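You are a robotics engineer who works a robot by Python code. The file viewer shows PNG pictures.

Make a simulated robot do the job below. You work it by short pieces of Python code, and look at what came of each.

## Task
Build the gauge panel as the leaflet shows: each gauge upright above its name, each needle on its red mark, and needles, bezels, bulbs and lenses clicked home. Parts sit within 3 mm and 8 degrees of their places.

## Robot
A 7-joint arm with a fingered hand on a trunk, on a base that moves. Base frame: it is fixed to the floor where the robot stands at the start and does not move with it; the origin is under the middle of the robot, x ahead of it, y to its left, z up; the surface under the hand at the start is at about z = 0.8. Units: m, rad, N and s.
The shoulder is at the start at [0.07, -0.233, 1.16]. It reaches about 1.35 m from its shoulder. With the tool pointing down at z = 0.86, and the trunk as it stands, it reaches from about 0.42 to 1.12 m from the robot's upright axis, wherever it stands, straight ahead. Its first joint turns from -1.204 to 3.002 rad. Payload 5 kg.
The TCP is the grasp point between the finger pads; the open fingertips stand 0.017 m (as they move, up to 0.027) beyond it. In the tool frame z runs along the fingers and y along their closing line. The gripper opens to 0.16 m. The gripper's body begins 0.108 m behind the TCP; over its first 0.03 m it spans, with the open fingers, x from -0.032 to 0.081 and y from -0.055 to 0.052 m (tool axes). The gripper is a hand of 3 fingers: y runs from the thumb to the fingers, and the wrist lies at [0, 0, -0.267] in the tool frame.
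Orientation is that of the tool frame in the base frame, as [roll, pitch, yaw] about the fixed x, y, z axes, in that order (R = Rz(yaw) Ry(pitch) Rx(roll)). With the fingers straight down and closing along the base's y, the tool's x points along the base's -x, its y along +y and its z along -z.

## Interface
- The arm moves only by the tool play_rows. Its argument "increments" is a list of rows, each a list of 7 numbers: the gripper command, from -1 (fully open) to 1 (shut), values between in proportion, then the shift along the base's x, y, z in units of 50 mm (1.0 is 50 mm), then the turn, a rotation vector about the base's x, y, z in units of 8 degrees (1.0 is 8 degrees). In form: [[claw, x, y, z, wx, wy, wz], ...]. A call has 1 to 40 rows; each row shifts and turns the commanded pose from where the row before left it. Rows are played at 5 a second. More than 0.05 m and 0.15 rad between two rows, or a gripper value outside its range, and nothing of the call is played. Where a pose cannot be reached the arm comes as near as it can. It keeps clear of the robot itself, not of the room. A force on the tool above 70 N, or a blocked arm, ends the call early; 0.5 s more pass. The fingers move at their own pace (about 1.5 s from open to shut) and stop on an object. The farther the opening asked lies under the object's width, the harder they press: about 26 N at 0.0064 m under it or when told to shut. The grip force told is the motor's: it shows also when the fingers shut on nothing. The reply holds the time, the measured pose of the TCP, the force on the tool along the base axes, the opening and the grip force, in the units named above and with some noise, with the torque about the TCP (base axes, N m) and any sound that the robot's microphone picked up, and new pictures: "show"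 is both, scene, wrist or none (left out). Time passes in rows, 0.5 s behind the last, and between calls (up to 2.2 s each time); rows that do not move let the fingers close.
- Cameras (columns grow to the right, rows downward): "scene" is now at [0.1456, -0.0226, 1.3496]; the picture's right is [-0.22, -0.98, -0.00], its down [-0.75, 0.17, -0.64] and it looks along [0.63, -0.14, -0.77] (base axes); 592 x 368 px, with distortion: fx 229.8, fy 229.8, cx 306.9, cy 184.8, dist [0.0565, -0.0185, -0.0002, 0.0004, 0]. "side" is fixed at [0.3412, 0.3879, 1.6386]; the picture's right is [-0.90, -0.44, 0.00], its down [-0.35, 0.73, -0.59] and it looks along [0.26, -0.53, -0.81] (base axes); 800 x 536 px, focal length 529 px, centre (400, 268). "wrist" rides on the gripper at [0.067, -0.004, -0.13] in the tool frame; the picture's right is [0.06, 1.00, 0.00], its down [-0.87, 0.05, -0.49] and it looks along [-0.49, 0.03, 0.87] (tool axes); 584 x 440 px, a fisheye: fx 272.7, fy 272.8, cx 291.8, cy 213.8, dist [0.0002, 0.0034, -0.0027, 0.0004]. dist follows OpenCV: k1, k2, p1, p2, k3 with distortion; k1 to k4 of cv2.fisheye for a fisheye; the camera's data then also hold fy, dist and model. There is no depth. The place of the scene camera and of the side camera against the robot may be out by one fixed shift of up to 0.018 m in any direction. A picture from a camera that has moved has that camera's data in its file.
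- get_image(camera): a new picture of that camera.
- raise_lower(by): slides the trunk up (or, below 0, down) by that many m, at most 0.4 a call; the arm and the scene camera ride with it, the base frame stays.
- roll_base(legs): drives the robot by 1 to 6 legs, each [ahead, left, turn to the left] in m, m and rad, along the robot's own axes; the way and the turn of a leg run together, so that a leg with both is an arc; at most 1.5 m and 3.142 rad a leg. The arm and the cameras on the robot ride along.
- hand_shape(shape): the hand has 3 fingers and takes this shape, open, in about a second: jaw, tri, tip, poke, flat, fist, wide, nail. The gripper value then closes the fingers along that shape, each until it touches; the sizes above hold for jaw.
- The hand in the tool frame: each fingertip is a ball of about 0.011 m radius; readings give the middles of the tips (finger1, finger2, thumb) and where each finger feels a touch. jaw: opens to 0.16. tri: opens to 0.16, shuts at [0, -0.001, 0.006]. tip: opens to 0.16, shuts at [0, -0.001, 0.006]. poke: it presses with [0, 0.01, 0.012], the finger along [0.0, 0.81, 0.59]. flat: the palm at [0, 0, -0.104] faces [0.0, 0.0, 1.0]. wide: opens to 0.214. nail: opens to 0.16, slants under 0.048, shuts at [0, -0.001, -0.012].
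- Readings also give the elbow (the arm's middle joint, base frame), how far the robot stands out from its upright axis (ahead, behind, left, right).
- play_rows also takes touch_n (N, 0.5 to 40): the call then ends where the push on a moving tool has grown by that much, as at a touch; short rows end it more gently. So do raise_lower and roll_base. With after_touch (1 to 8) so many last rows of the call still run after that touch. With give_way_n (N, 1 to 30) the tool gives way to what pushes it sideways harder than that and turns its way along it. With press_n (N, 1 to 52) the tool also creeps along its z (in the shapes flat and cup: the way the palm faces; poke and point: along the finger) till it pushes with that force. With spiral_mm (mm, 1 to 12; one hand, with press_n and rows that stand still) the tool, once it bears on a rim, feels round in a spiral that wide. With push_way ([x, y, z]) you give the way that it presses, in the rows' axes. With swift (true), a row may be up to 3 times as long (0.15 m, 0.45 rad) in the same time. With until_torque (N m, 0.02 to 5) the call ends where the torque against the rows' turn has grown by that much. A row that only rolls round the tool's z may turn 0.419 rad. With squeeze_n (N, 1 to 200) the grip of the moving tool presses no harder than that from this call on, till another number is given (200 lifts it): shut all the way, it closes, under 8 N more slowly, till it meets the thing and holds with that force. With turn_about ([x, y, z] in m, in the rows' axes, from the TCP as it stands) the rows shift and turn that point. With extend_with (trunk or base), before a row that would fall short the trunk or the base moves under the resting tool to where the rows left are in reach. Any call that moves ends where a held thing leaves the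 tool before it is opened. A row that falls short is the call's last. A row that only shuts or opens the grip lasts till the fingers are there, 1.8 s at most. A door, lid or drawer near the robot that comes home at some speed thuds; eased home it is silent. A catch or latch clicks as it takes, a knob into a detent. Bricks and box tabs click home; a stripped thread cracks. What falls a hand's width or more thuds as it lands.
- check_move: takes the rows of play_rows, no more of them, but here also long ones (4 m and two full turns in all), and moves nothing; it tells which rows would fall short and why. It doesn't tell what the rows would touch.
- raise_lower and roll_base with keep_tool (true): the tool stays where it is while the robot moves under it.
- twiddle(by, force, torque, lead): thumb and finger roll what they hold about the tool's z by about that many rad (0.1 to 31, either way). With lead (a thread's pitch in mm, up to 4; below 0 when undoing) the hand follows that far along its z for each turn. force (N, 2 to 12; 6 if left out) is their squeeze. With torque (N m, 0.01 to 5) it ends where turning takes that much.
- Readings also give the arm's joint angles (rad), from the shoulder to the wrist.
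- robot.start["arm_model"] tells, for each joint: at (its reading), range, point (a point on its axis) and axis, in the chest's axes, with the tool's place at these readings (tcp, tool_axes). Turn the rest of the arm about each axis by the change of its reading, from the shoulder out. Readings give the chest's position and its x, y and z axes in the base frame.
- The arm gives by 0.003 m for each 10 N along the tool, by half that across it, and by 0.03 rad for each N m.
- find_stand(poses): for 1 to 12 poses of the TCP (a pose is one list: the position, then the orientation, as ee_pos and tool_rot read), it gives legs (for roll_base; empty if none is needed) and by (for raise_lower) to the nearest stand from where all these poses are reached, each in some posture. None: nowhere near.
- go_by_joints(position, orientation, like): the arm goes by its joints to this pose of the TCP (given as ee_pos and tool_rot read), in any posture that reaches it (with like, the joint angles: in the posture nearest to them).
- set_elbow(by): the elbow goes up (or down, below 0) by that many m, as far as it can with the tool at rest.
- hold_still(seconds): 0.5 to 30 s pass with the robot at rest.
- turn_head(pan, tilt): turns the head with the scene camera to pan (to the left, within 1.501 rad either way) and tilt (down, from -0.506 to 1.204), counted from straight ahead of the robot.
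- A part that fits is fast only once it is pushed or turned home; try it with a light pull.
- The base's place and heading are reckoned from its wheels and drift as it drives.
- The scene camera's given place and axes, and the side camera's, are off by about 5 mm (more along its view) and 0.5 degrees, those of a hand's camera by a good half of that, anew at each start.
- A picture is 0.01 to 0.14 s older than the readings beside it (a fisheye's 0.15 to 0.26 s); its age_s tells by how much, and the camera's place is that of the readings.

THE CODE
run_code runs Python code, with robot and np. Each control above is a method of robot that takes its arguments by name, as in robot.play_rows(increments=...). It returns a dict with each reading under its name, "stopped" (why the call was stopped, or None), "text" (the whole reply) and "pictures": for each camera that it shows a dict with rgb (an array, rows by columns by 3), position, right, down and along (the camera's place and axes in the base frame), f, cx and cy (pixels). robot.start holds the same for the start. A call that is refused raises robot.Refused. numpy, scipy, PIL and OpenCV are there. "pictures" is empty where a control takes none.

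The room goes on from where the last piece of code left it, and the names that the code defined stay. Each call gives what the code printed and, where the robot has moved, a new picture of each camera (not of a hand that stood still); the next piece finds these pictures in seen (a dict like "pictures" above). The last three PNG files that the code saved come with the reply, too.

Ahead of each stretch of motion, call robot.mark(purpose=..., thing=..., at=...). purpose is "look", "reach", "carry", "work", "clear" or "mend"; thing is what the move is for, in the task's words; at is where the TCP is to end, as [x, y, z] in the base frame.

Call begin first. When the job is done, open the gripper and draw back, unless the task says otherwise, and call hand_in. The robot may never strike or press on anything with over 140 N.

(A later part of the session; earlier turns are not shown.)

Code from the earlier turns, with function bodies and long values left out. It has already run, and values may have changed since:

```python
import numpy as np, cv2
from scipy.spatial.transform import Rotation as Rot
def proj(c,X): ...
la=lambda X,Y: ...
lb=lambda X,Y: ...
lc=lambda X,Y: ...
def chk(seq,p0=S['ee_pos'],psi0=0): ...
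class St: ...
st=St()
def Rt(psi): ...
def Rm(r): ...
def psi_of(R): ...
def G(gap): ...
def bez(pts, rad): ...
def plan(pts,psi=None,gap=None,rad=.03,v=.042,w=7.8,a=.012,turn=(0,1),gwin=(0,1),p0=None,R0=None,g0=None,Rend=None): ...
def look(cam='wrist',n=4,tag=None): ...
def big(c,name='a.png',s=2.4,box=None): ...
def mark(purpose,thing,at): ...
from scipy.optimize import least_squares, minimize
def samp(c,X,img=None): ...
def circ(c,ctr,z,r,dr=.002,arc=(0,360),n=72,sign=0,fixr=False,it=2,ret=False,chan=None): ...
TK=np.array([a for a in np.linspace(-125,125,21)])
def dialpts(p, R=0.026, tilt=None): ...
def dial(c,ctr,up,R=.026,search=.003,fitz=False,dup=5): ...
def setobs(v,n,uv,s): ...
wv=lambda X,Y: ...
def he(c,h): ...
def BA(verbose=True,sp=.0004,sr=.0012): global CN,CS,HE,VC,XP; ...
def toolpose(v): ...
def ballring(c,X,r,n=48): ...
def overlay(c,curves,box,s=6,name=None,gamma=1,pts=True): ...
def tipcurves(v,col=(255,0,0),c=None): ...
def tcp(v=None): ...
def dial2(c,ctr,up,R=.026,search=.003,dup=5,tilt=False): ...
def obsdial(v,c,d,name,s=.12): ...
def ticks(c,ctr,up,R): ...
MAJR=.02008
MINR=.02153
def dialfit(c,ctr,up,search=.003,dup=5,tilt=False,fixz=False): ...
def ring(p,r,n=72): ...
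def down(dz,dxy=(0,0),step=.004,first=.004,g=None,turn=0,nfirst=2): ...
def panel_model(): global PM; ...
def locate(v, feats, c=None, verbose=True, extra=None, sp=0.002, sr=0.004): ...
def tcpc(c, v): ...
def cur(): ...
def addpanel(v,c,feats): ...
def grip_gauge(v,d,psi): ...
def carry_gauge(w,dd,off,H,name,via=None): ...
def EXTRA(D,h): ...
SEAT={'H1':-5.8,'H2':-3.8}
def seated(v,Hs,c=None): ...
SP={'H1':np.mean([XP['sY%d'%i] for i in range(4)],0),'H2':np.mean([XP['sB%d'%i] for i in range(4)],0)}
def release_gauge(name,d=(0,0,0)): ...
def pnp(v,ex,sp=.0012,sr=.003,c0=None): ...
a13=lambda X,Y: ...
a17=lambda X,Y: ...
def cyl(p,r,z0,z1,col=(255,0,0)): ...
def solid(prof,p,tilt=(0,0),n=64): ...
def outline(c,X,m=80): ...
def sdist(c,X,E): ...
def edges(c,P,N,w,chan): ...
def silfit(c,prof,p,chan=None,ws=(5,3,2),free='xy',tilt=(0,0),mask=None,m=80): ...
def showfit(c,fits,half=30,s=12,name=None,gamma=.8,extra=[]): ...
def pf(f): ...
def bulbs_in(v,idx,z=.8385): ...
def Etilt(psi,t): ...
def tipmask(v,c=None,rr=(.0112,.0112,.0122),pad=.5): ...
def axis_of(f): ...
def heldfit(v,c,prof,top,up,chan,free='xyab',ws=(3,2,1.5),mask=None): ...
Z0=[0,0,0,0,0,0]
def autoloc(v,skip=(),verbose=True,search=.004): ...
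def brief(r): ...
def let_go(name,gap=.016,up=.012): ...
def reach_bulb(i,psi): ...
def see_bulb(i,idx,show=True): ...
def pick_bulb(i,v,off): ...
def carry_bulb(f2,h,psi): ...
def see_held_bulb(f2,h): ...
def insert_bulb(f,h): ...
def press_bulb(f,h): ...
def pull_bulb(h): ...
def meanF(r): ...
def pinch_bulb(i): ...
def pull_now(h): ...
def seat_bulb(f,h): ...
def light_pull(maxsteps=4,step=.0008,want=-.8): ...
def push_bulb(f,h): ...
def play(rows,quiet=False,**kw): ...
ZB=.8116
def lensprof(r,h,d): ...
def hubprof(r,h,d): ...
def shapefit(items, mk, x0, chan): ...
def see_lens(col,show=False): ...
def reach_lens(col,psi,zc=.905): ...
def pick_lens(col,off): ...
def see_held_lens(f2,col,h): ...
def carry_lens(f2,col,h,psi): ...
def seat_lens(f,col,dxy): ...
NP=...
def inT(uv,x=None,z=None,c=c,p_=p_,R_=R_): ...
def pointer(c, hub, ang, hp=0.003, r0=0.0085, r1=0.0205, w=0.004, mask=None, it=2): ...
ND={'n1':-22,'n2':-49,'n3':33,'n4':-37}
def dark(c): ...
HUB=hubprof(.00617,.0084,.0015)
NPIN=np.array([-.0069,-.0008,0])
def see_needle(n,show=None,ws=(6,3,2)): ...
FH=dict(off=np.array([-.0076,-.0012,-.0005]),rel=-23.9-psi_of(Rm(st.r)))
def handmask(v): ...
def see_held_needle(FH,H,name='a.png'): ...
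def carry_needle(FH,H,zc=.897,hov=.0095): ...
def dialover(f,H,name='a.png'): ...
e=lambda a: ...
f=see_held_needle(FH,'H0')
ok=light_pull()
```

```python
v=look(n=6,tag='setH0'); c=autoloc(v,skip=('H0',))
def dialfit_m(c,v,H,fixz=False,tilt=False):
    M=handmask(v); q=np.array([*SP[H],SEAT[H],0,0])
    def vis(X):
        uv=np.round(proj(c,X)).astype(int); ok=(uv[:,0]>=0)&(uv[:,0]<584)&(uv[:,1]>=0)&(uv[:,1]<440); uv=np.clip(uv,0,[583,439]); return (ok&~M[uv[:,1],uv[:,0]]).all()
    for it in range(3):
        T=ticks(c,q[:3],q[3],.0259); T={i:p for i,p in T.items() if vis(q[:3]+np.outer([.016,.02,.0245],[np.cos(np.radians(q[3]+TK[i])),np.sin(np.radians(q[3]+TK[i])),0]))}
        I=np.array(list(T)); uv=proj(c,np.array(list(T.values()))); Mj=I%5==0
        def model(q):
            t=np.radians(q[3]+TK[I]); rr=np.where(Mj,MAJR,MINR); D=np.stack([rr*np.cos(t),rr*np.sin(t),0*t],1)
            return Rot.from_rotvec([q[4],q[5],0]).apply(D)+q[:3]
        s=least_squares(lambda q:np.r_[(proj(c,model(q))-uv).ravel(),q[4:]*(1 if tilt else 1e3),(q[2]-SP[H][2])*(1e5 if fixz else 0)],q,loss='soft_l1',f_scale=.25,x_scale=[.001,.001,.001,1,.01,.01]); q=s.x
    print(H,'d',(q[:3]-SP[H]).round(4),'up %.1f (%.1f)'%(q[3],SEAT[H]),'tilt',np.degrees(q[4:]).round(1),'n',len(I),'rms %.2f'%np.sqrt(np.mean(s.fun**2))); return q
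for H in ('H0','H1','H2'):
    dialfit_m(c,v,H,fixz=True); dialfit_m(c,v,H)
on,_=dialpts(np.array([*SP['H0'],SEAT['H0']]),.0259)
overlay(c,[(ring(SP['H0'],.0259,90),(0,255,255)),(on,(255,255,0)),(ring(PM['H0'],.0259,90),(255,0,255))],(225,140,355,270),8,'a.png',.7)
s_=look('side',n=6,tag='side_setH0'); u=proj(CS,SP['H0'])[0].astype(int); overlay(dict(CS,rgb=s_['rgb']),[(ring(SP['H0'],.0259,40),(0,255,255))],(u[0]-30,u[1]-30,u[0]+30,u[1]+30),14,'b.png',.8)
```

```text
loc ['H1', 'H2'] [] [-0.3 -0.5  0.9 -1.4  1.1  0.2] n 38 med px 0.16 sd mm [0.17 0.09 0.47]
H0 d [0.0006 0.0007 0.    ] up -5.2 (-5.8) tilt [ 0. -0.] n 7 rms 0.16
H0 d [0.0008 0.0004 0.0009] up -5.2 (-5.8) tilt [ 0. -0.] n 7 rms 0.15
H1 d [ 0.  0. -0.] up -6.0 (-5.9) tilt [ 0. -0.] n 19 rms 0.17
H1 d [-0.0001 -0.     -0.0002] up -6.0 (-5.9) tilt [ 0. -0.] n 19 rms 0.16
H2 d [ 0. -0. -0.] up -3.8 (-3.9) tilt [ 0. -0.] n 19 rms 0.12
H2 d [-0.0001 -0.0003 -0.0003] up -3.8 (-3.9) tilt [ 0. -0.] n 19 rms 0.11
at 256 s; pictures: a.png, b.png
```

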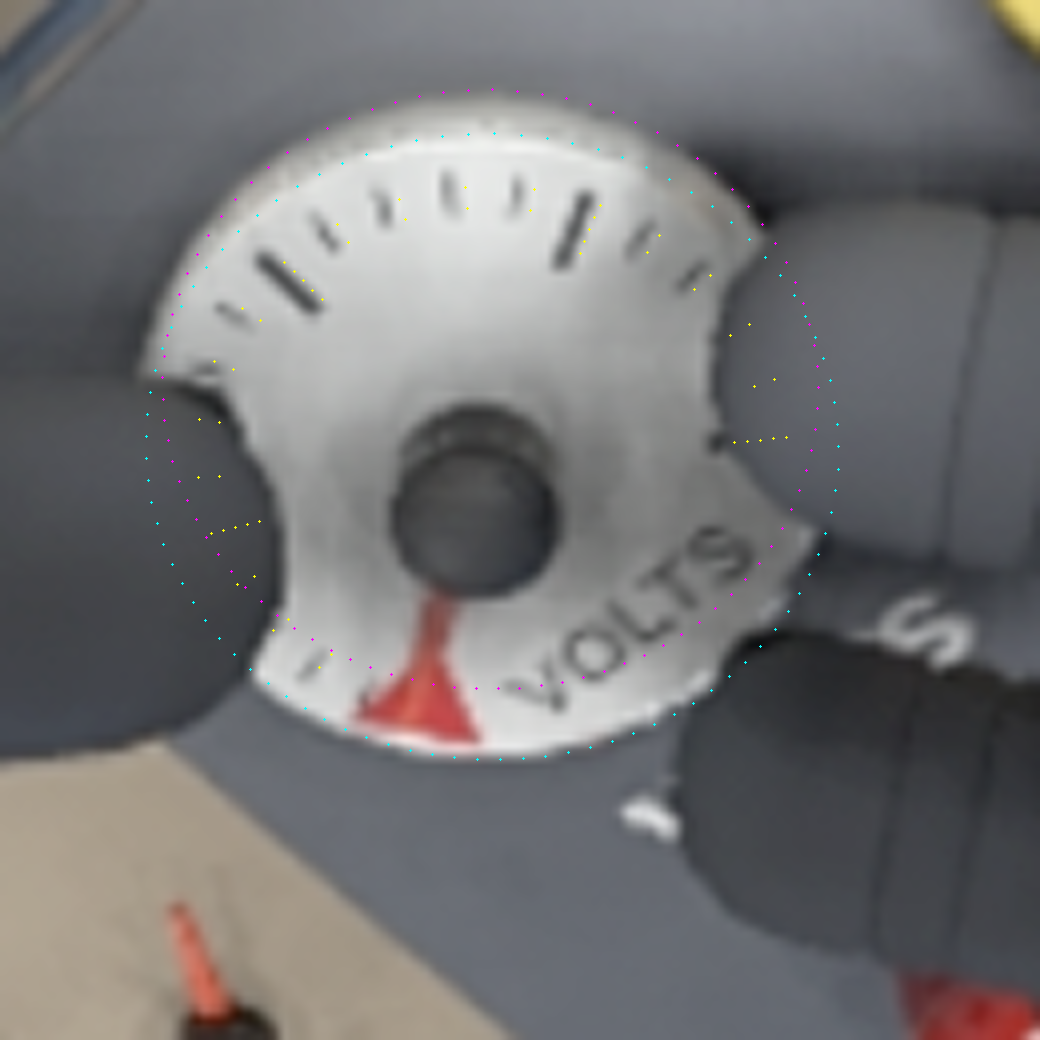

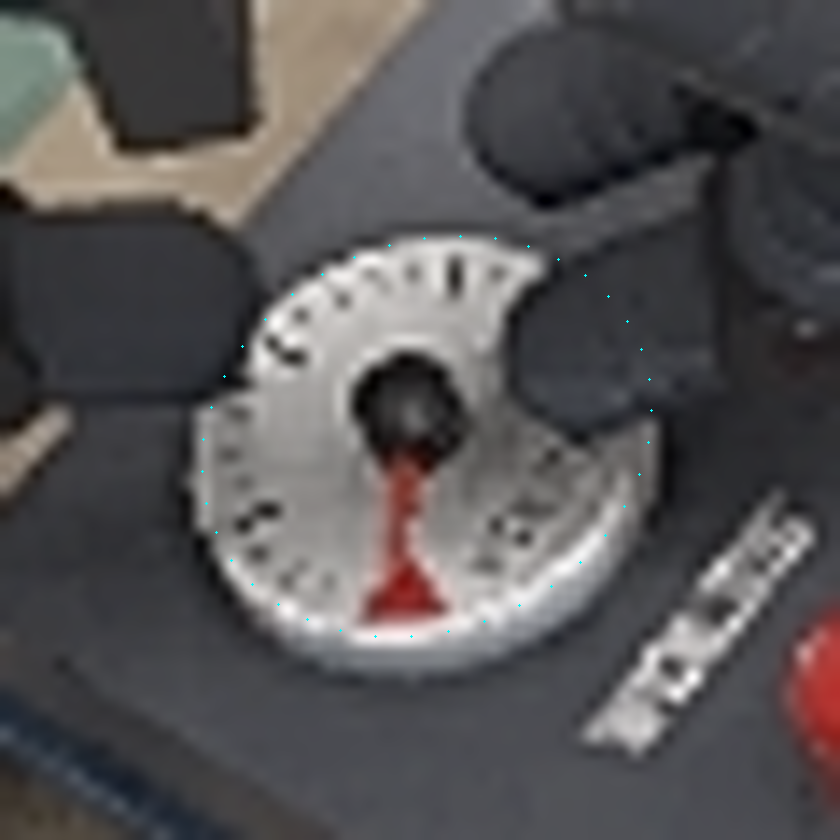

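```python
SP['H0']=SP['H0']+[.0006,.0007,0]; SEAT['H0']=-5.3
NP['n3']=np.array([.6718,.2426,ZB]); NP['n4']=np.array([.6483,.2146,ZB]); NP['n2']=np.array([.5821,-.4013,ZB])
src='''
def handcloud(gap):
    k=(gap-.0245)/2; P=[]
    u=np.random.RandomState(0).randn(150,3); u/=np.linalg.norm(u,axis=1)[:,None]; t=np.linspace(0,2*np.pi,24)
    for x,s,J,rs in ((0,-1,[(.0243+k,-.0135),(.049+k,-.018),(.069+k*.6,-.056),(.04,-.11)],(.012,.014,.015,.016)),(.015,1,[(.0223+k,-.0123),(.045+k,-.021),(.066+k*.6,-.055),(.04,-.11)],(.011,.0125,.013,.014)),(-.015,1,[(.0223+k,-.0123),(.045+k,-.021),(.066+k*.6,-.055),(.04,-.11)],(.011,.0125,.013,.014))):
        C=np.array([(x,s*y,z) for y,z in J])
        for i in range(3):
            for a in np.linspace(0,1,7): P.append(C[i]*(1-a)+C[i+1]*a+u*(rs[0] if i==0 else rs[i]*.93))
        for i in (1,2):
            for xx in (-1,0,1): P.append(C[i]+np.stack([0*t+xx*rs[i]*.95,rs[i]*np.cos(t),rs[i]*np.sin(t)],1))
        P.append(np.array([(x+xx,s*(J[0][0]-.0065+yy),0) for xx in (-.0055,0,.0055) for yy in (0,.004,.008)]))
    return np.concatenate(P)
def d_cyl(X,p,r,z0,z1): 
    a=np.hypot(X[:,0]-p[0],X[:,1]-p[1])-r; b=X[:,2]-z1; return np.where((a<0)&(b<0),np.maximum(a,b),np.hypot(np.maximum(a,0),np.maximum(b,0)))
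def d_box(X,ctr,yaw,hx,hy,z1):
    c,s=np.cos(np.radians(yaw)),np.sin(np.radians(yaw)); u=(X[:,0]-ctr[0])*c+(X[:,1]-ctr[1])*s; w=-(X[:,0]-ctr[0])*s+(X[:,1]-ctr[1])*c
    q=np.stack([np.abs(u)-hx,np.abs(w)-hy,X[:,2]-z1],1); return np.linalg.norm(np.maximum(q,0),axis=1)+np.minimum(q.max(1),0)
def d_needle(X,p,ang):
    e=np.array([np.cos(np.radians(ang)),np.sin(np.radians(ang))]); return np.minimum(d_cyl(X,p,.0062,0,p[2]+.0085),d_box(X,p[:2]+e*.012,ang,.0105,.0013,p[2]+.003))
ZP={'z0':np.array([.740,.207,ZB]),'z1':np.array([.509,.125,ZB]),'z2':np.array([.4915,-.3416,ZB]),'z3':np.array([.477,-.417,ZB])}
'''
open('/workdir/runs/start0/lib13.py','a').write(src); exec(src)
HC=handcloud(.022)
def clr(n,psi,side,others):
    p=NP[n]-Rt(psi).apply([side*.0073,-.0007,0]); X=Rt(psi).apply(HC)+p
    d={'panel':d_box(X,(.654,.008),-5.2,.0675,.1565,.8521).min(),'z0':d_cyl(X,ZP['z0'],.030,0,.834).min()}
    for o in others: d[o]=d_needle(X,NP[o],ND[o]).min()
    return d
for n,others in (('n3',['n4']),('n4',['n3'])):
  for side,rng in ((-1,list(range(-15,71,10))+[-135,-120,-105,172]),(1,[195,180,165,150,135,120,110,-45,-60,-80,8])):
    for ph in rng:
        psi=ND[n]+ph; d=clr(n,psi,side,others)
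        print(n,side,'phi',ph,'psi %.0f place %.0f'%(psi,119+ph),{k:round(v*1000) for k,v in d.items()})
```

```text
n3 -1 phi -15 psi 22 place 104 {'panel': 3, 'z0': 14, 'n4': 5}
n3 -1 phi -5 psi 32 place 114 {'panel': 6, 'z0': 3, 'n4': 9}
n3 -1 phi 5 psi 42 place 124 {'panel': 11, 'z0': -6, 'n4': 14}
n3 -1 phi 15 psi 52 place 134 {'panel': 19, 'z0': -11, 'n4': 8}
n3 -1 phi 25 psi 62 place 144 {'panel': 29, 'z0': -10, 'n4': 3}
n3 -1 phi 35 psi 72 place 154 {'panel': 41, 'z0': -11, 'n4': -1}
n3 -1 phi 45 psi 82 place 164 {'panel': 46, 'z0': -13, 'n4': -3}
n3 -1 phi 55 psi 92 place 174 {'panel': 36, 'z0': -10, 'n4': -5}
n3 -1 phi 65 psi 102 place 184 {'panel': 24, 'z0': -2, 'n4': -5}
n3 -1 phi -135 psi -98 place -16 {'panel': 55, 'z0': -10, 'n4': 21}
n3 -1 phi -120 psi -83 place -1 {'panel': 57, 'z0': -5, 'n4': 15}
n3 -1 phi -105 psi -68 place 14 {'panel': 37, 'z0': 9, 'n4': 6}
n3 -1 phi 172 psi 209 place 291 {'panel': 8, 'z0': -12, 'n4': 10}
n3 1 phi 195 psi 232 place 314 {'panel': 10, 'z0': -8, 'n4': 7}
n3 1 phi 180 psi 217 place 299 {'panel': 4, 'z0': -9, 'n4': 1}
n3 1 phi 165 psi 202 place 284 {'panel': 3, 'z0': 0, 'n4': -2}
n3 1 phi 150 psi 187 place 269 {'panel': 3, 'z0': 14, 'n4': -4}
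n3 1 phi 135 psi 172 place 254 {'panel': 6, 'z0': 23, 'n4': -4}
n3 1 phi 120 psi 157 place 239 {'panel': 5, 'z0': 30, 'n4': -1}
n3 1 phi 110 psi 147 place 229 {'panel': 6, 'z0': 34, 'n4': 0}
n3 1 phi -45 psi -8 place 74 {'panel': 4, 'z0': 22, 'n4': 3}
n3 1 phi -60 psi -23 place 59 {'panel': 3, 'z0': 20, 'n4': -1}
n3 1 phi -80 psi -43 place 39 {'panel': 6, 'z0': 11, 'n4': -4}
n3 1 phi 8 psi 45 place 127 {'panel': 23, 'z0': -13, 'n4': 21}
n4 -1 phi -15 psi -52 place 104 {'panel': 1, 'z0': 14, 'n3': 1}
n4 -1 phi -5 psi -42 place 114 {'panel': -5, 'z0': 24, 'n3': -1}
n4 -1 phi 5 psi -32 place 124 {'panel': -10, 'z0': 32, 'n3': -3}
n4 -1 phi 15 psi -22 place 134 {'panel': -13, 'z0': 39, 'n3': -3}
n4 -1 phi 25 psi -12 place 144 {'panel': -15, 'z0': 43, 'n3': -2}
n4 -1 phi 35 psi -2 place 154 {'panel': -16, 'z0': 47, 'n3': 1}
n4 -1 phi 45 psi 8 place 164 {'panel': -16, 'z0': 51, 'n3': 3}
n4 -1 phi 55 psi 18 place 174 {'panel': -15, 'z0': 49, 'n3': 7}
n4 -1 phi 65 psi 28 place 184 {'panel': -13, 'z0': 41, 'n3': 11}
n4 -1 phi -135 psi -172 place -16 {'panel': -13, 'z0': 27, 'n3': 3}
n4 -1 phi -120 psi -157 place -1 {'panel': -11, 'z0': 17, 'n3': 9}
n4 -1 phi -105 psi -142 place 14 {'panel': -6, 'z0': 4, 'n3': 15}
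n4 -1 phi 172 psi 135 place 291 {'panel': -17, 'z0': 20, 'n3': -2}
n4 1 phi 195 psi 158 place 314 {'panel': -13, 'z0': 52, 'n3': 0}
n4 1 phi 180 psi 143 place 299 {'panel': -10, 'z0': 42, 'n3': -2}
n4 1 phi 165 psi 128 place 284 {'panel': -5, 'z0': 27, 'n3': -5}
n4 1 phi 150 psi 113 place 269 {'panel': 3, 'z0': 12, 'n3': -2}
n4 1 phi 135 psi 98 place 254 {'panel': 18, 'z0': 2, 'n3': 2}
n4 1 phi 120 psi 83 place 239 {'panel': 30, 'z0': -1, 'n3': 6}
n4 1 phi 110 psi 73 place 229 {'panel': 27, 'z0': -1, 'n3': 10}
n4 1 phi -45 psi -82 place 74 {'panel': 17, 'z0': 1, 'n3': 1}
n4 1 phi -60 psi -97 place 59 {'panel': 12, 'z0': 3, 'n3': 7}
n4 1 phi -80 psi -117 place 39 {'panel': -4, 'z0': 2, 'n3': 14}
n4 1 phi 8 psi -29 place 127 {'panel': -15, 'z0': 20, 'n3': 1}
at 256 s; pictures: none, as the robot has not moved
```

```python
src='''
def reach_needle(n,psi,zc=.895,zh=.858,gap=.021,via=None,E=None):
    p0=cur(); R=Rt(psi) if E is None else Rot.from_rotvec(E)*Rt(psi); tgt=NP[n]-R.apply(NPIN); tgt[2]=zh; d=(tgt-p0)[:2]; d=d/np.linalg.norm(d)*.004
    rows=plan([[p0[0]+d[0],p0[1]+d[1],max(zc,p0[2]+.004)]]+(via or [])+[[tgt[0]-d[0],tgt[1]-d[1],zc],tgt],psi=psi,gap=gap,rad=.018,p0=p0,turn=(.008,-.012),Rend=E)
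    mark('reach','needle',[tgt[0],tgt[1],.8115]); print(len(rows)); play(rows)
    return see_needle(n,'a.png')
def lower_needle(n,fn,z=.8165):
    psi=psi_of(Rm(st.r)); R=Rm(st.r); pin=R.apply(NPIN); e=(R.apply(fn['off'])-pin)[:2]
    r=play(down(cur()[2]-z,e,step=.005,first=.008),touch_n=2.5)
    return see_needle(n,'a.png')
def pinch_needle(n,fn):
    R=Rm(st.r); e=(R.apply(fn['off'])-R.apply(NPIN))[:2]; e=e*.8 if np.abs(e).max()>.0005 else e*0; g=st.g
    r=play([[g,e[0]/.05,e[1]/.05,-.002/.05,0,0,0],[g,*Z0],[g,*Z0],[g,*Z0]],press_n=3)
    fn=see_needle(n)
    if abs(fn['off'][0]-NPIN[0])>.0015 or abs(fn['off'][1]-NPIN[1])>.002 or abs(cur()[2]-.8115)>.0025: return None
    r=play([[1,*Z0]]*3,press_n=3,squeeze_n=5)
    v=look(n=6,tag='heldneedle'); c=he(v,HE); off=np.array([fn['off'][0],-.001,-.0005])
    f0=heldfit(v,c,HUB,off,[0,0,-1],[.2,.6,.6],free='xy',ws=(4,3,2)); f1=heldfit(v,c,HUB,off,[0,0,-1],[.2,.6,.6],ws=(4,3,2))
    pt=pointer(c,f0['p'],ND[n],.0018,r0=.011); print([pt[k] for k in ('ang','miss','angc','n')])
    showfit(c,[f0,f1],32,11,'a.png',.5,extra=[(pt['P'],(0,255,255))])
    return dict(off=f0['top_t'],rel=(pt['ang']+pt['angc'])/2-psi_of(Rm(st.r)),v=v)
'''
open('/workdir/runs/start0/lib13.py','a').write(src); exec(src)
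fn=reach_needle('n3',27)
```

```text
16
t 259.3 pos [0.6644, 0.24, 0.8588] psi 26.7 tilt [-0.2 -0.3] F [0.4, 0.0, 0.0] gap 0.022 grip 0.1 
n3 [-0.0022 -0.001  -0.0004] 0.15 80 in tool [-0.004   0.0003  0.0466] [np.float64(36.2), np.float64(0.00012), np.float64(36.6), 25]
at 259 s; pictures: scene, wrist, side, a.png
```

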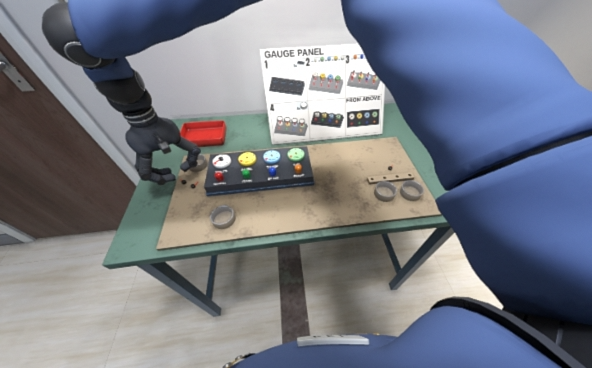

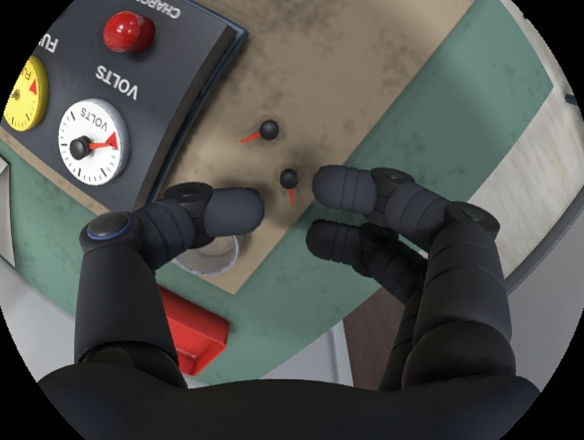

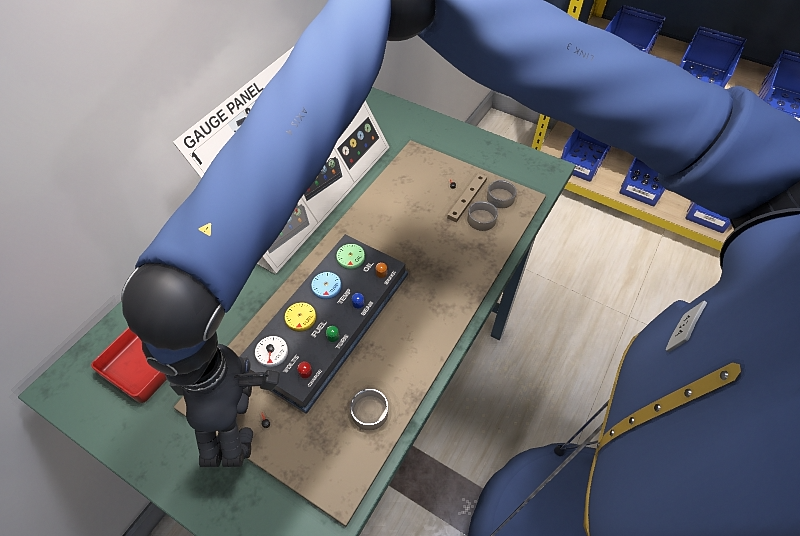

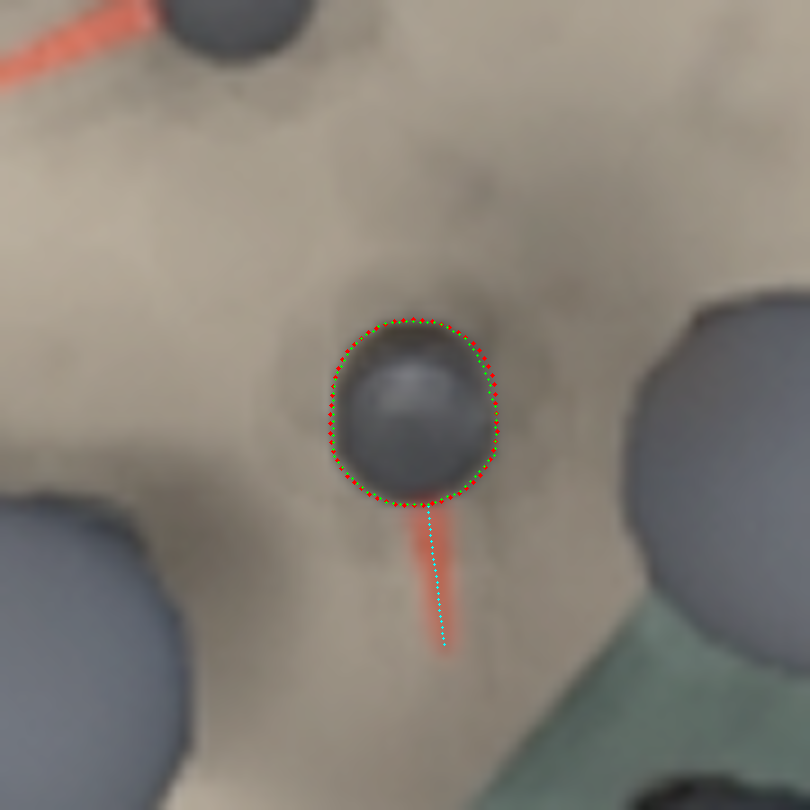

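```python
v=fn['v']; c=autoloc(v); VW=v; CW=c
f4=silfit(c,HUB,NP['n4'],chan=[.2,.6,.6],ws=(6,3,2)); f3=silfit(c,HUB,NP['n3'],chan=[.2,.6,.6],ws=(6,3,2)); print(f4['p'],f3['p'],[pointer(c,f4['p'],-37,.0018)[k] for k in ('ang','angc')])
fs=silfit(c,HUB,SP['H0']+[0,0,.001],chan=[.33,.33,.33],ws=(4,3,2)); print('seated hub',fs['p']-SP['H0'],fs['med'])
cs,sn=np.cos(np.radians(-5.2)),np.sin(np.radians(-5.2))
edge=lambda w,z:np.array([[.654+u*cs-w*sn,.008+u*sn+w*cs,z] for u in np.linspace(-.0675,.0675,28)])
overlay(c,[(edge(.1565,.8521),(0,255,255)),(edge(.1565,ZB),(255,255,0)),(ring(ZP['z0']+[0,0,.0215],.0295,60),(255,0,255))],(40,0,300,290),4,'a.png',.55)
```

```text
loc ['H0'] [] [-0.1  0.8  3.8 -0.  -0.3 -0.3] n 19 med px 0.18 sd mm [0.47 0.35 0.63]
[0.6473 0.2149 0.8116] [0.6708 0.2429 0.8116] [np.float64(-36.5), np.float64(-36.6)]
seated hub [ 0.0006 -0.0007  0.001 ] 0.19
at 259 s; pictures: a.png
```

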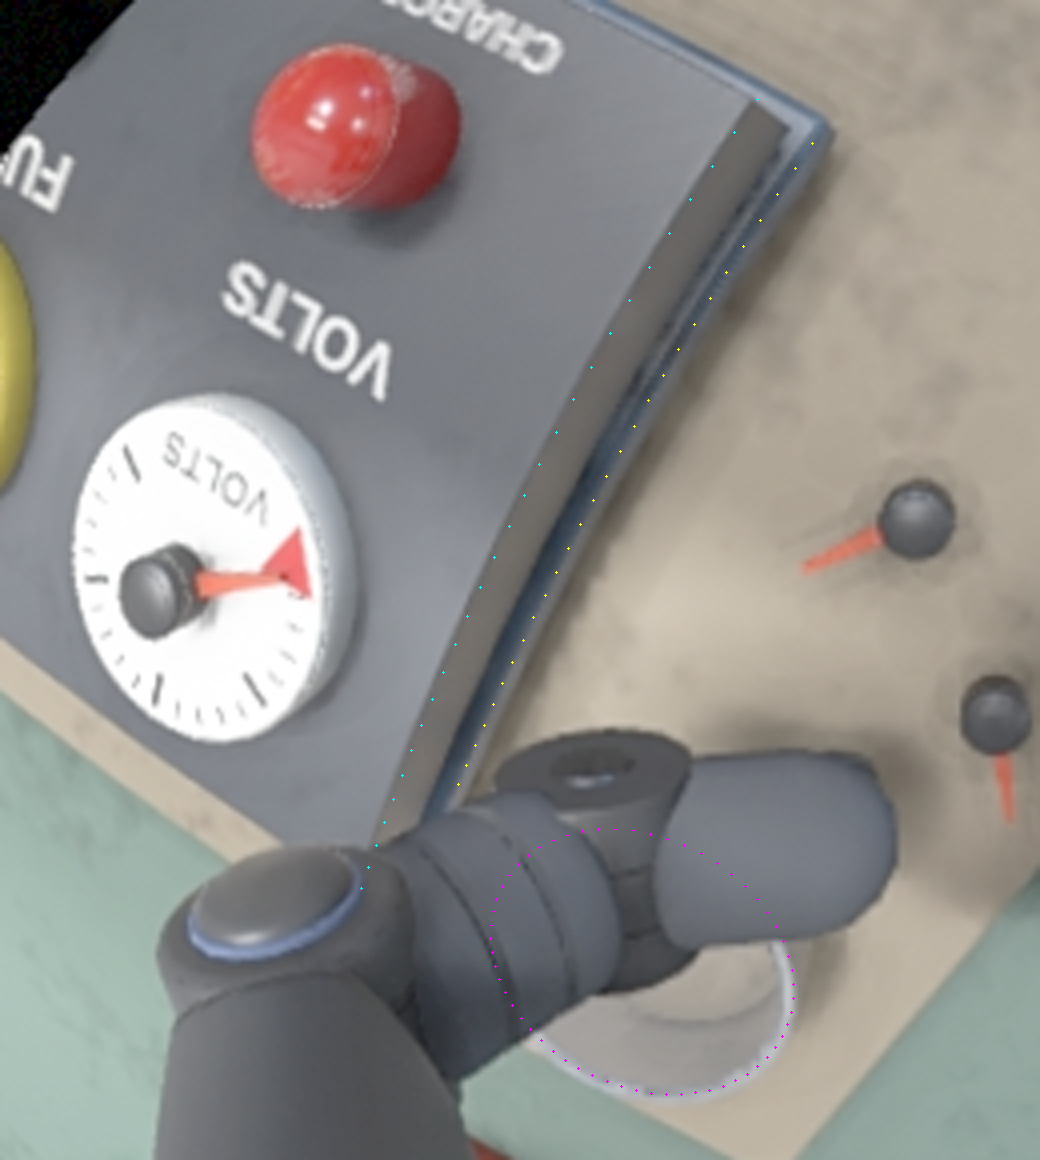

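```python
NP['n3']=np.array([.6705,.2422,ZB]); ND['n3']=36.4
fn=lower_needle('n3',fn)
```

```text
t 261.6 pos [0.6604, 0.2396, 0.8164] psi 26.8 tilt [-0.2 -0. ] F [0.2, -0.2, -0.5] gap 0.022 grip 0.0 
n3 [-0.0023  0.0007 -0.0001] 0.21 78 in tool [-0.0071 -0.0009  0.0047] [np.float64(36.8), np.float64(-0.0), np.float64(36.8), 23]
at 262 s; pictures: scene, wrist, side, a.png
```

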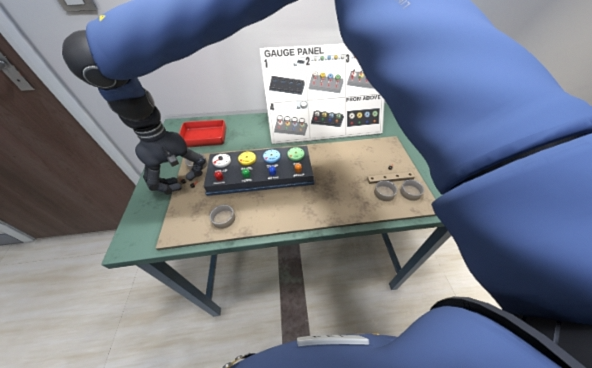

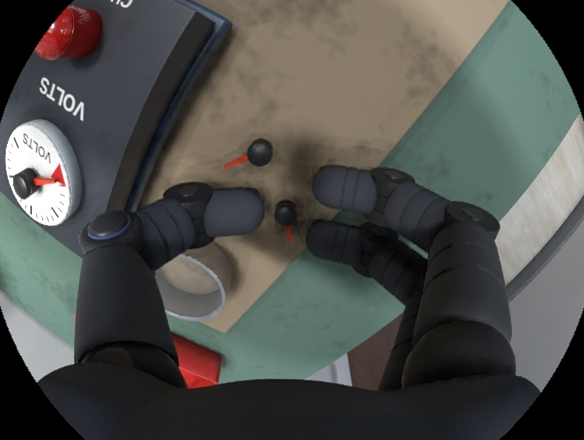

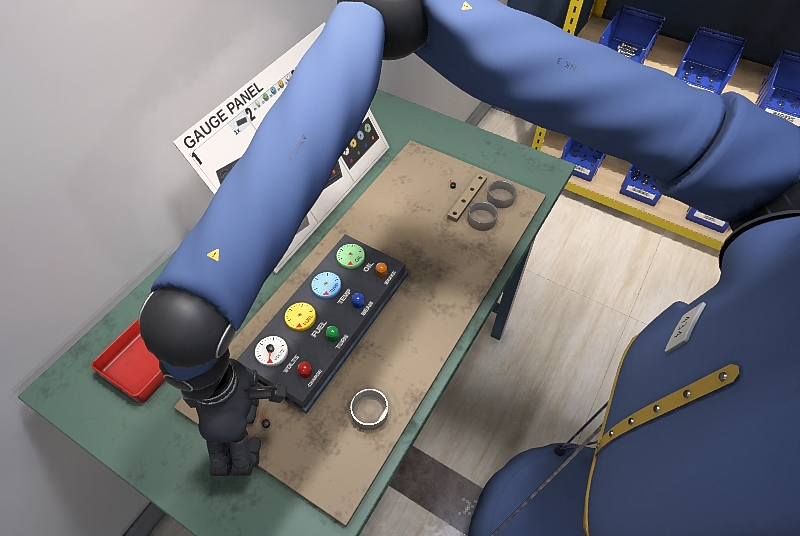

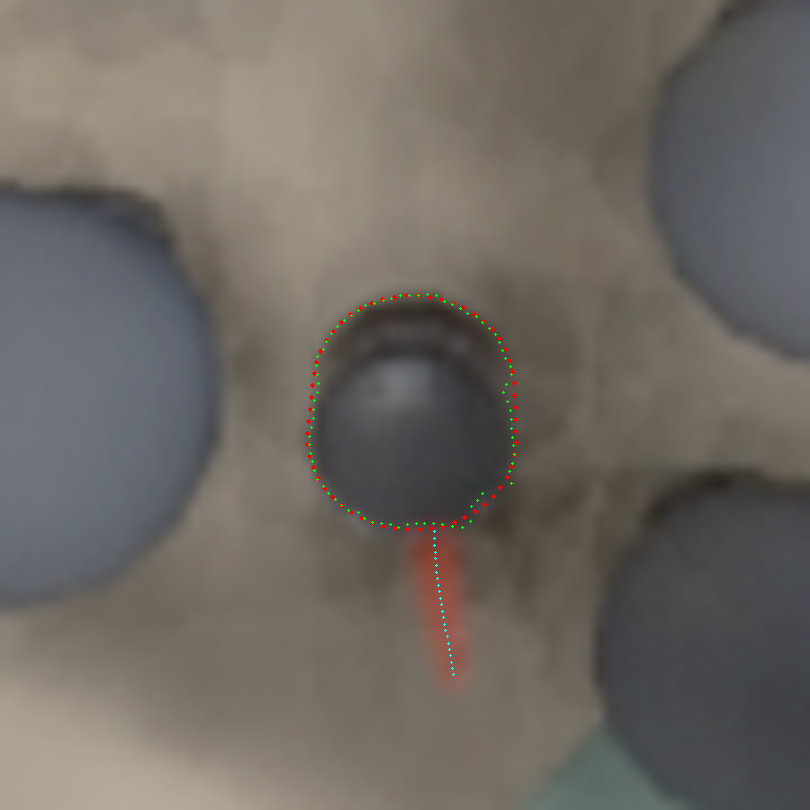

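```python
FH=pinch_needle('n3',fn); print(FH and {k:FH[k] for k in ('off','rel')})
```

```text
t 262.8 pos [0.6617, 0.2376, 0.8109] psi 26.8 tilt [-0.3  0. ] F [-1.3, 0.2, -0.2] gap 0.022 grip 0.1 mean force: [0.07, -0.05, -0.22]
n3 [-0.0003  0.0007  0.0002] 0.19 73 in tool [-0.0077 -0.0006 -0.0004] [np.float64(35.5), np.float64(0.00035), np.float64(36.8), 22]
t 264.8 pos [0.6618, 0.2374, 0.8104] psi 26.8 tilt [-0.2  0.1] F [0.1, -0.2, 3.7] gap 0.0037 grip 5.3 mean force: [0.36, 0.35, 3.25] | fingertips: [[0.0152, 0.0084, -0.0132], [-0.0151, 0.013, -0.0113], [0.0, -0.0146, -0.014]] | touch: [-, [-0.011, 0.0073, -0.0051], [-0.0066, -0.0055, -0.0046]]
top in tool [-0.008  -0.0018 -0.0005] lean in tool [0. 0.] lean in base [ 0.2 -0.2] med 0.34 n 55
top in tool [-0.0075 -0.002  -0.0005] lean in tool [-7.9  2.8] lean in base [6.  5.9] med 0.29 n 55
[np.float64(34.7), np.float64(0.00056), np.float64(36.7), 25]
{'off': array([-0.008 , -0.0018, -0.0005]), 'rel': np.float64(8.851618638469052)}
at 265 s; pictures: scene, wrist, side, a.png
```

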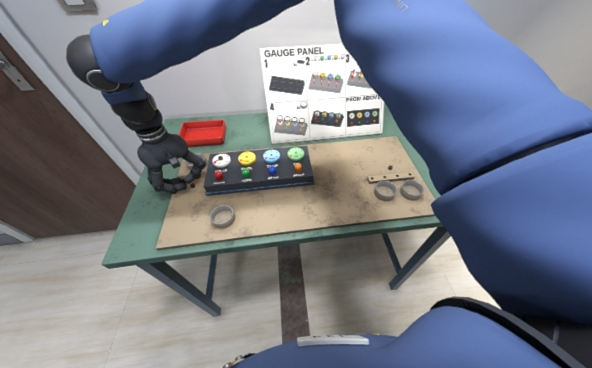

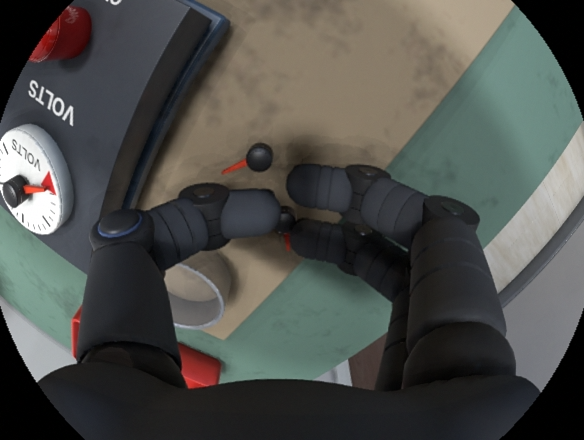

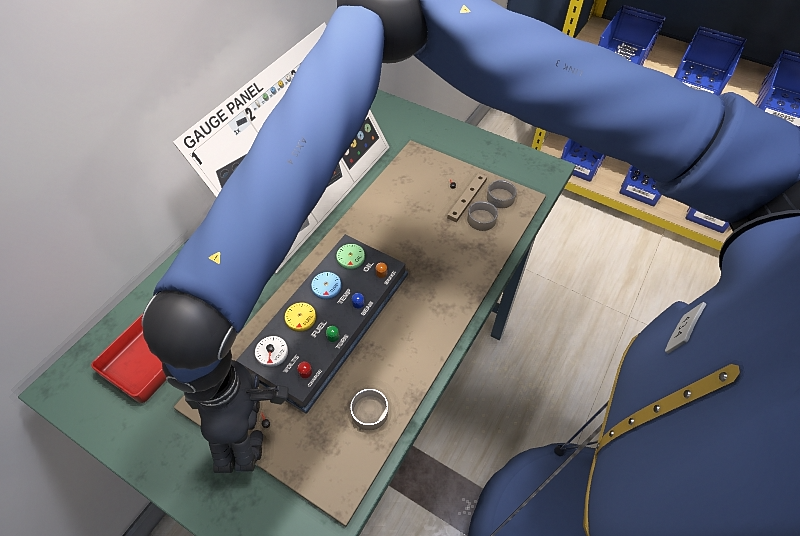

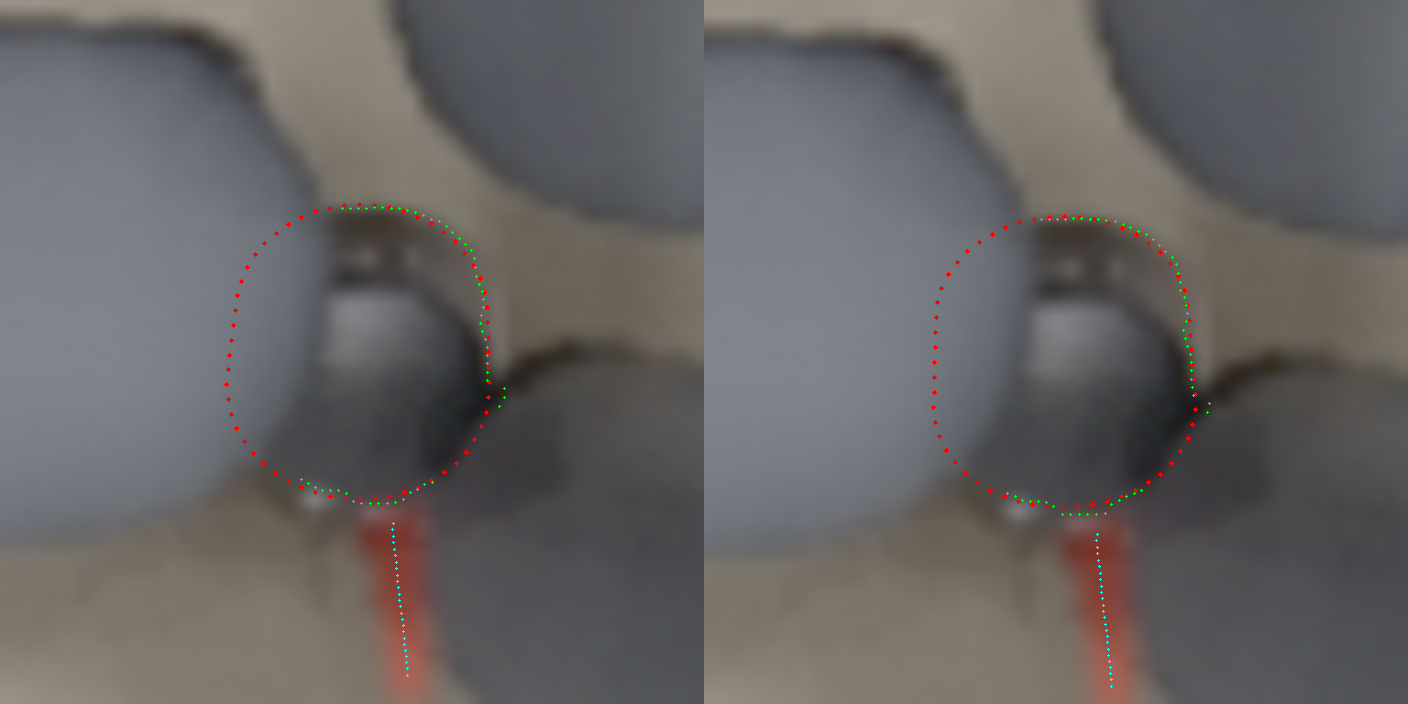

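```python
FH['off']=np.array([-.008,-.0013,-.0005]); FH['rel']=8.6
r=carry_needle(FH,'H1',hov=.010)
if not r['stopped']: f=see_held_needle(FH,'H1'); dialover(f,'H1','b.png')
```

```text
17
t 268.7 pos [0.6823, 0.0349, 0.8698] psi 110.3 tilt [0.1 0.1] F [0.4, 0.6, -0.1] gap 0.0035 grip 4.8 fingertips: [[0.0152, 0.0084, -0.0132], [-0.0158, 0.0116, -0.0121], [0.0007, -0.0143, -0.0128]] | touch: [-, [-0.0098, 0.0048, -0.0059], [-0.0069, -0.0062, -0.005]]
loc ['H2', 'H0'] [] [ 0.3 -0.5 -0.3 -0.8 -0.   3.1] n 38 med px 0.19 sd mm [0.06 0.05 0.15]
top in tool [-0.0081 -0.002  -0.0005] lean in tool [-0.  0.] lean in base [ 0.1 -0. ] med 0.4 n 48
top in tool [-0.0081 -0.0023 -0.0005] lean in tool [0.  5.4] lean in base [-5.  -1.9] med 0.27 n 48
hub-spindle [-0.      0.0009  0.008 ] tilted fit [0.0003 0.001  0.008 ] tcp-reading [ 0.0011 -0.0003 -0.    ] pointer [np.float64(121.5), np.float64(-0.00044), np.float64(120.2), 14] mark 118.8
at 269 s; pictures: scene, wrist, side, a.png, b.png
```

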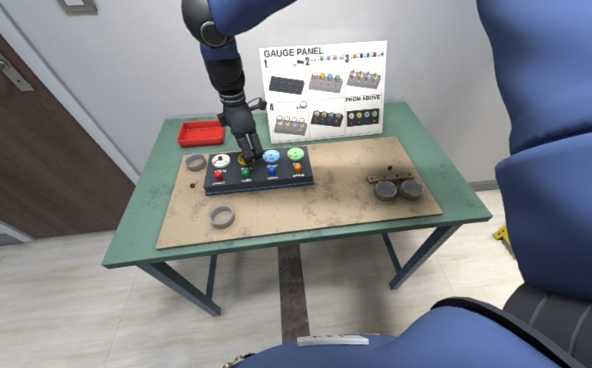

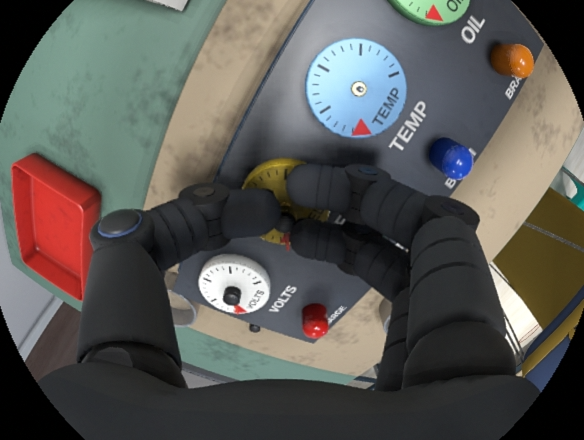

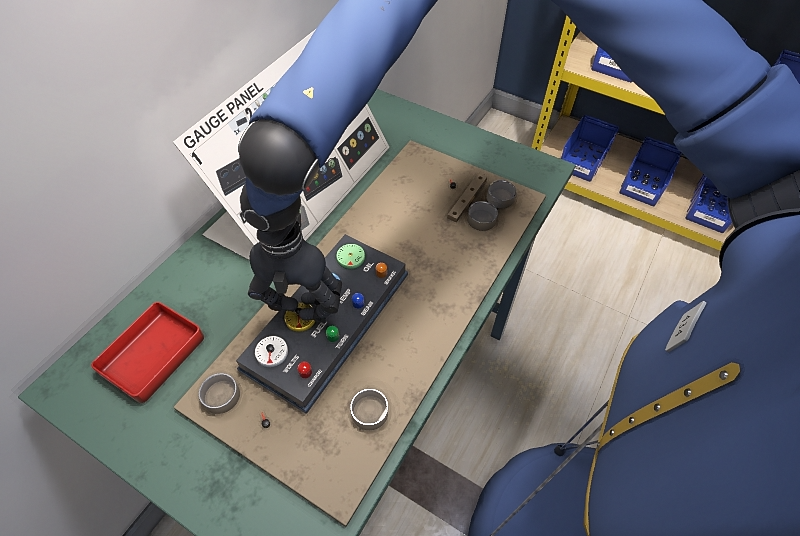

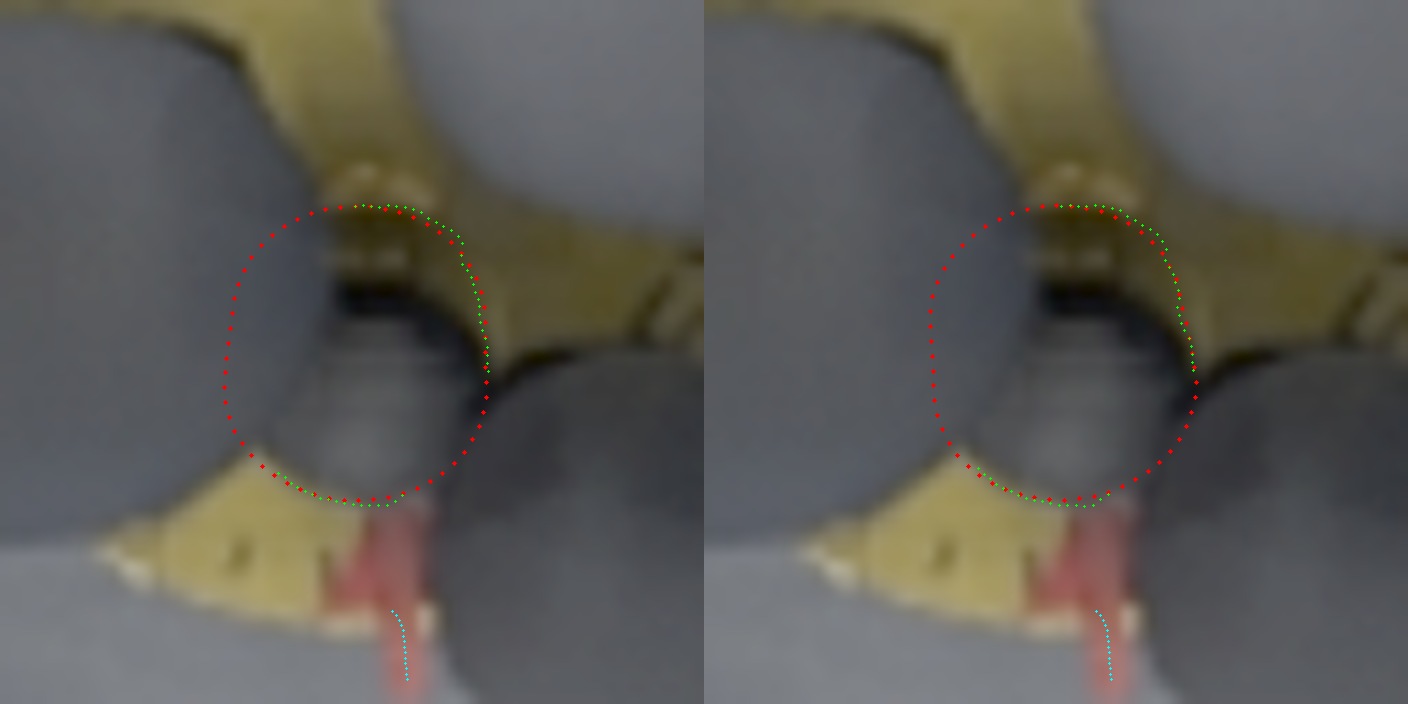

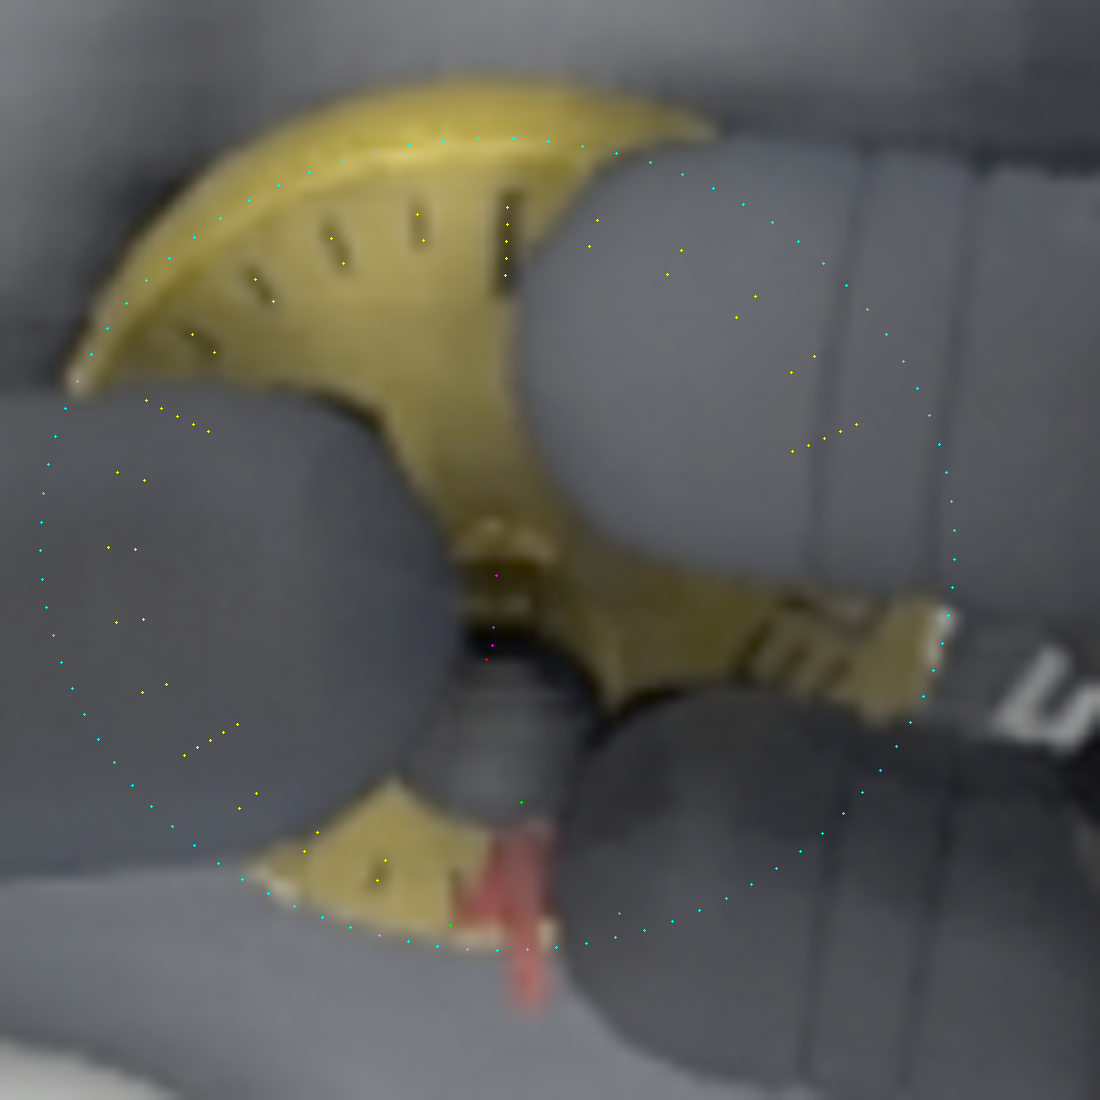

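```python
def seat_needle(f,H,dxy,turn=0):
    dz=f['d'][2]+.0005
    mark('work','needle',cur()+[dxy[0],dxy[1],-dz+.0015])
    rows=[[1,dxy[0]*k/.05,dxy[1]*k/.05,-.0012*k/.05,0,0,turn*k/8] for k in (.6,.4)]+down(dz-.0012,step=.0012)+[[1,*Z0]]*2
    r=play(rows,touch_n=4)
    if 'snap' in r['text'] and 'pop' not in r['text']:
        ok=light_pull(want=-.6); print('holds',ok)
        if ok:
            let_go('needle',gap=.022,up=.014)
            v=look(n=6,tag='set'+H); c=autoloc(v,skip=(H,)); q=dialfit_m(c,v,H,fixz=True)
            overlay(c,[(ring(q[:3],.0259,90),(0,255,255))],(225,140,355,270),8,'a.png',.7); return q
        return None
    see_held_needle(FH,H); return None
q=seat_needle(f,'H1',(.0002,-.0007))
```

```text
t 271.0 pos [0.6837, 0.0342, 0.8638] psi 110.2 tilt [0.1 0.1] F [-0.4, -1.0, 1.5] gap 0.0034 grip 4.9 mean force: [-0.37, -0.79, 1.58] | fingertips: [[0.0152, 0.0084, -0.0132], [-0.0158, 0.0116, -0.0121], [0.0007, -0.0143, -0.0128]] | touch: [-, [-0.0095, 0.005, -0.0049], [-0.0058, -0.0075, -0.0046]] | heard: snap
pull 0 [0.49 1.17 0.  ] 0.8641 4.9 []
pull 1 [ 0.07  1.37 -0.15] 0.8642 5.2 []
pull 2 [-0.16  0.35 -1.27] 0.8646 4.4 []
holds True
loc ['H2', 'H0'] [] [ 0.2 -0.8  0.5 -4.7  0.7  1.2] n 38 med px 0.18 sd mm [0.06 0.06 0.19]
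H1 d [-0.0002  0.0002  0.    ] up -5.7 (-5.9) tilt [-0. -0.] n 8 rms 0.26
at 276 s; pictures: scene, wrist, side, a.png
```

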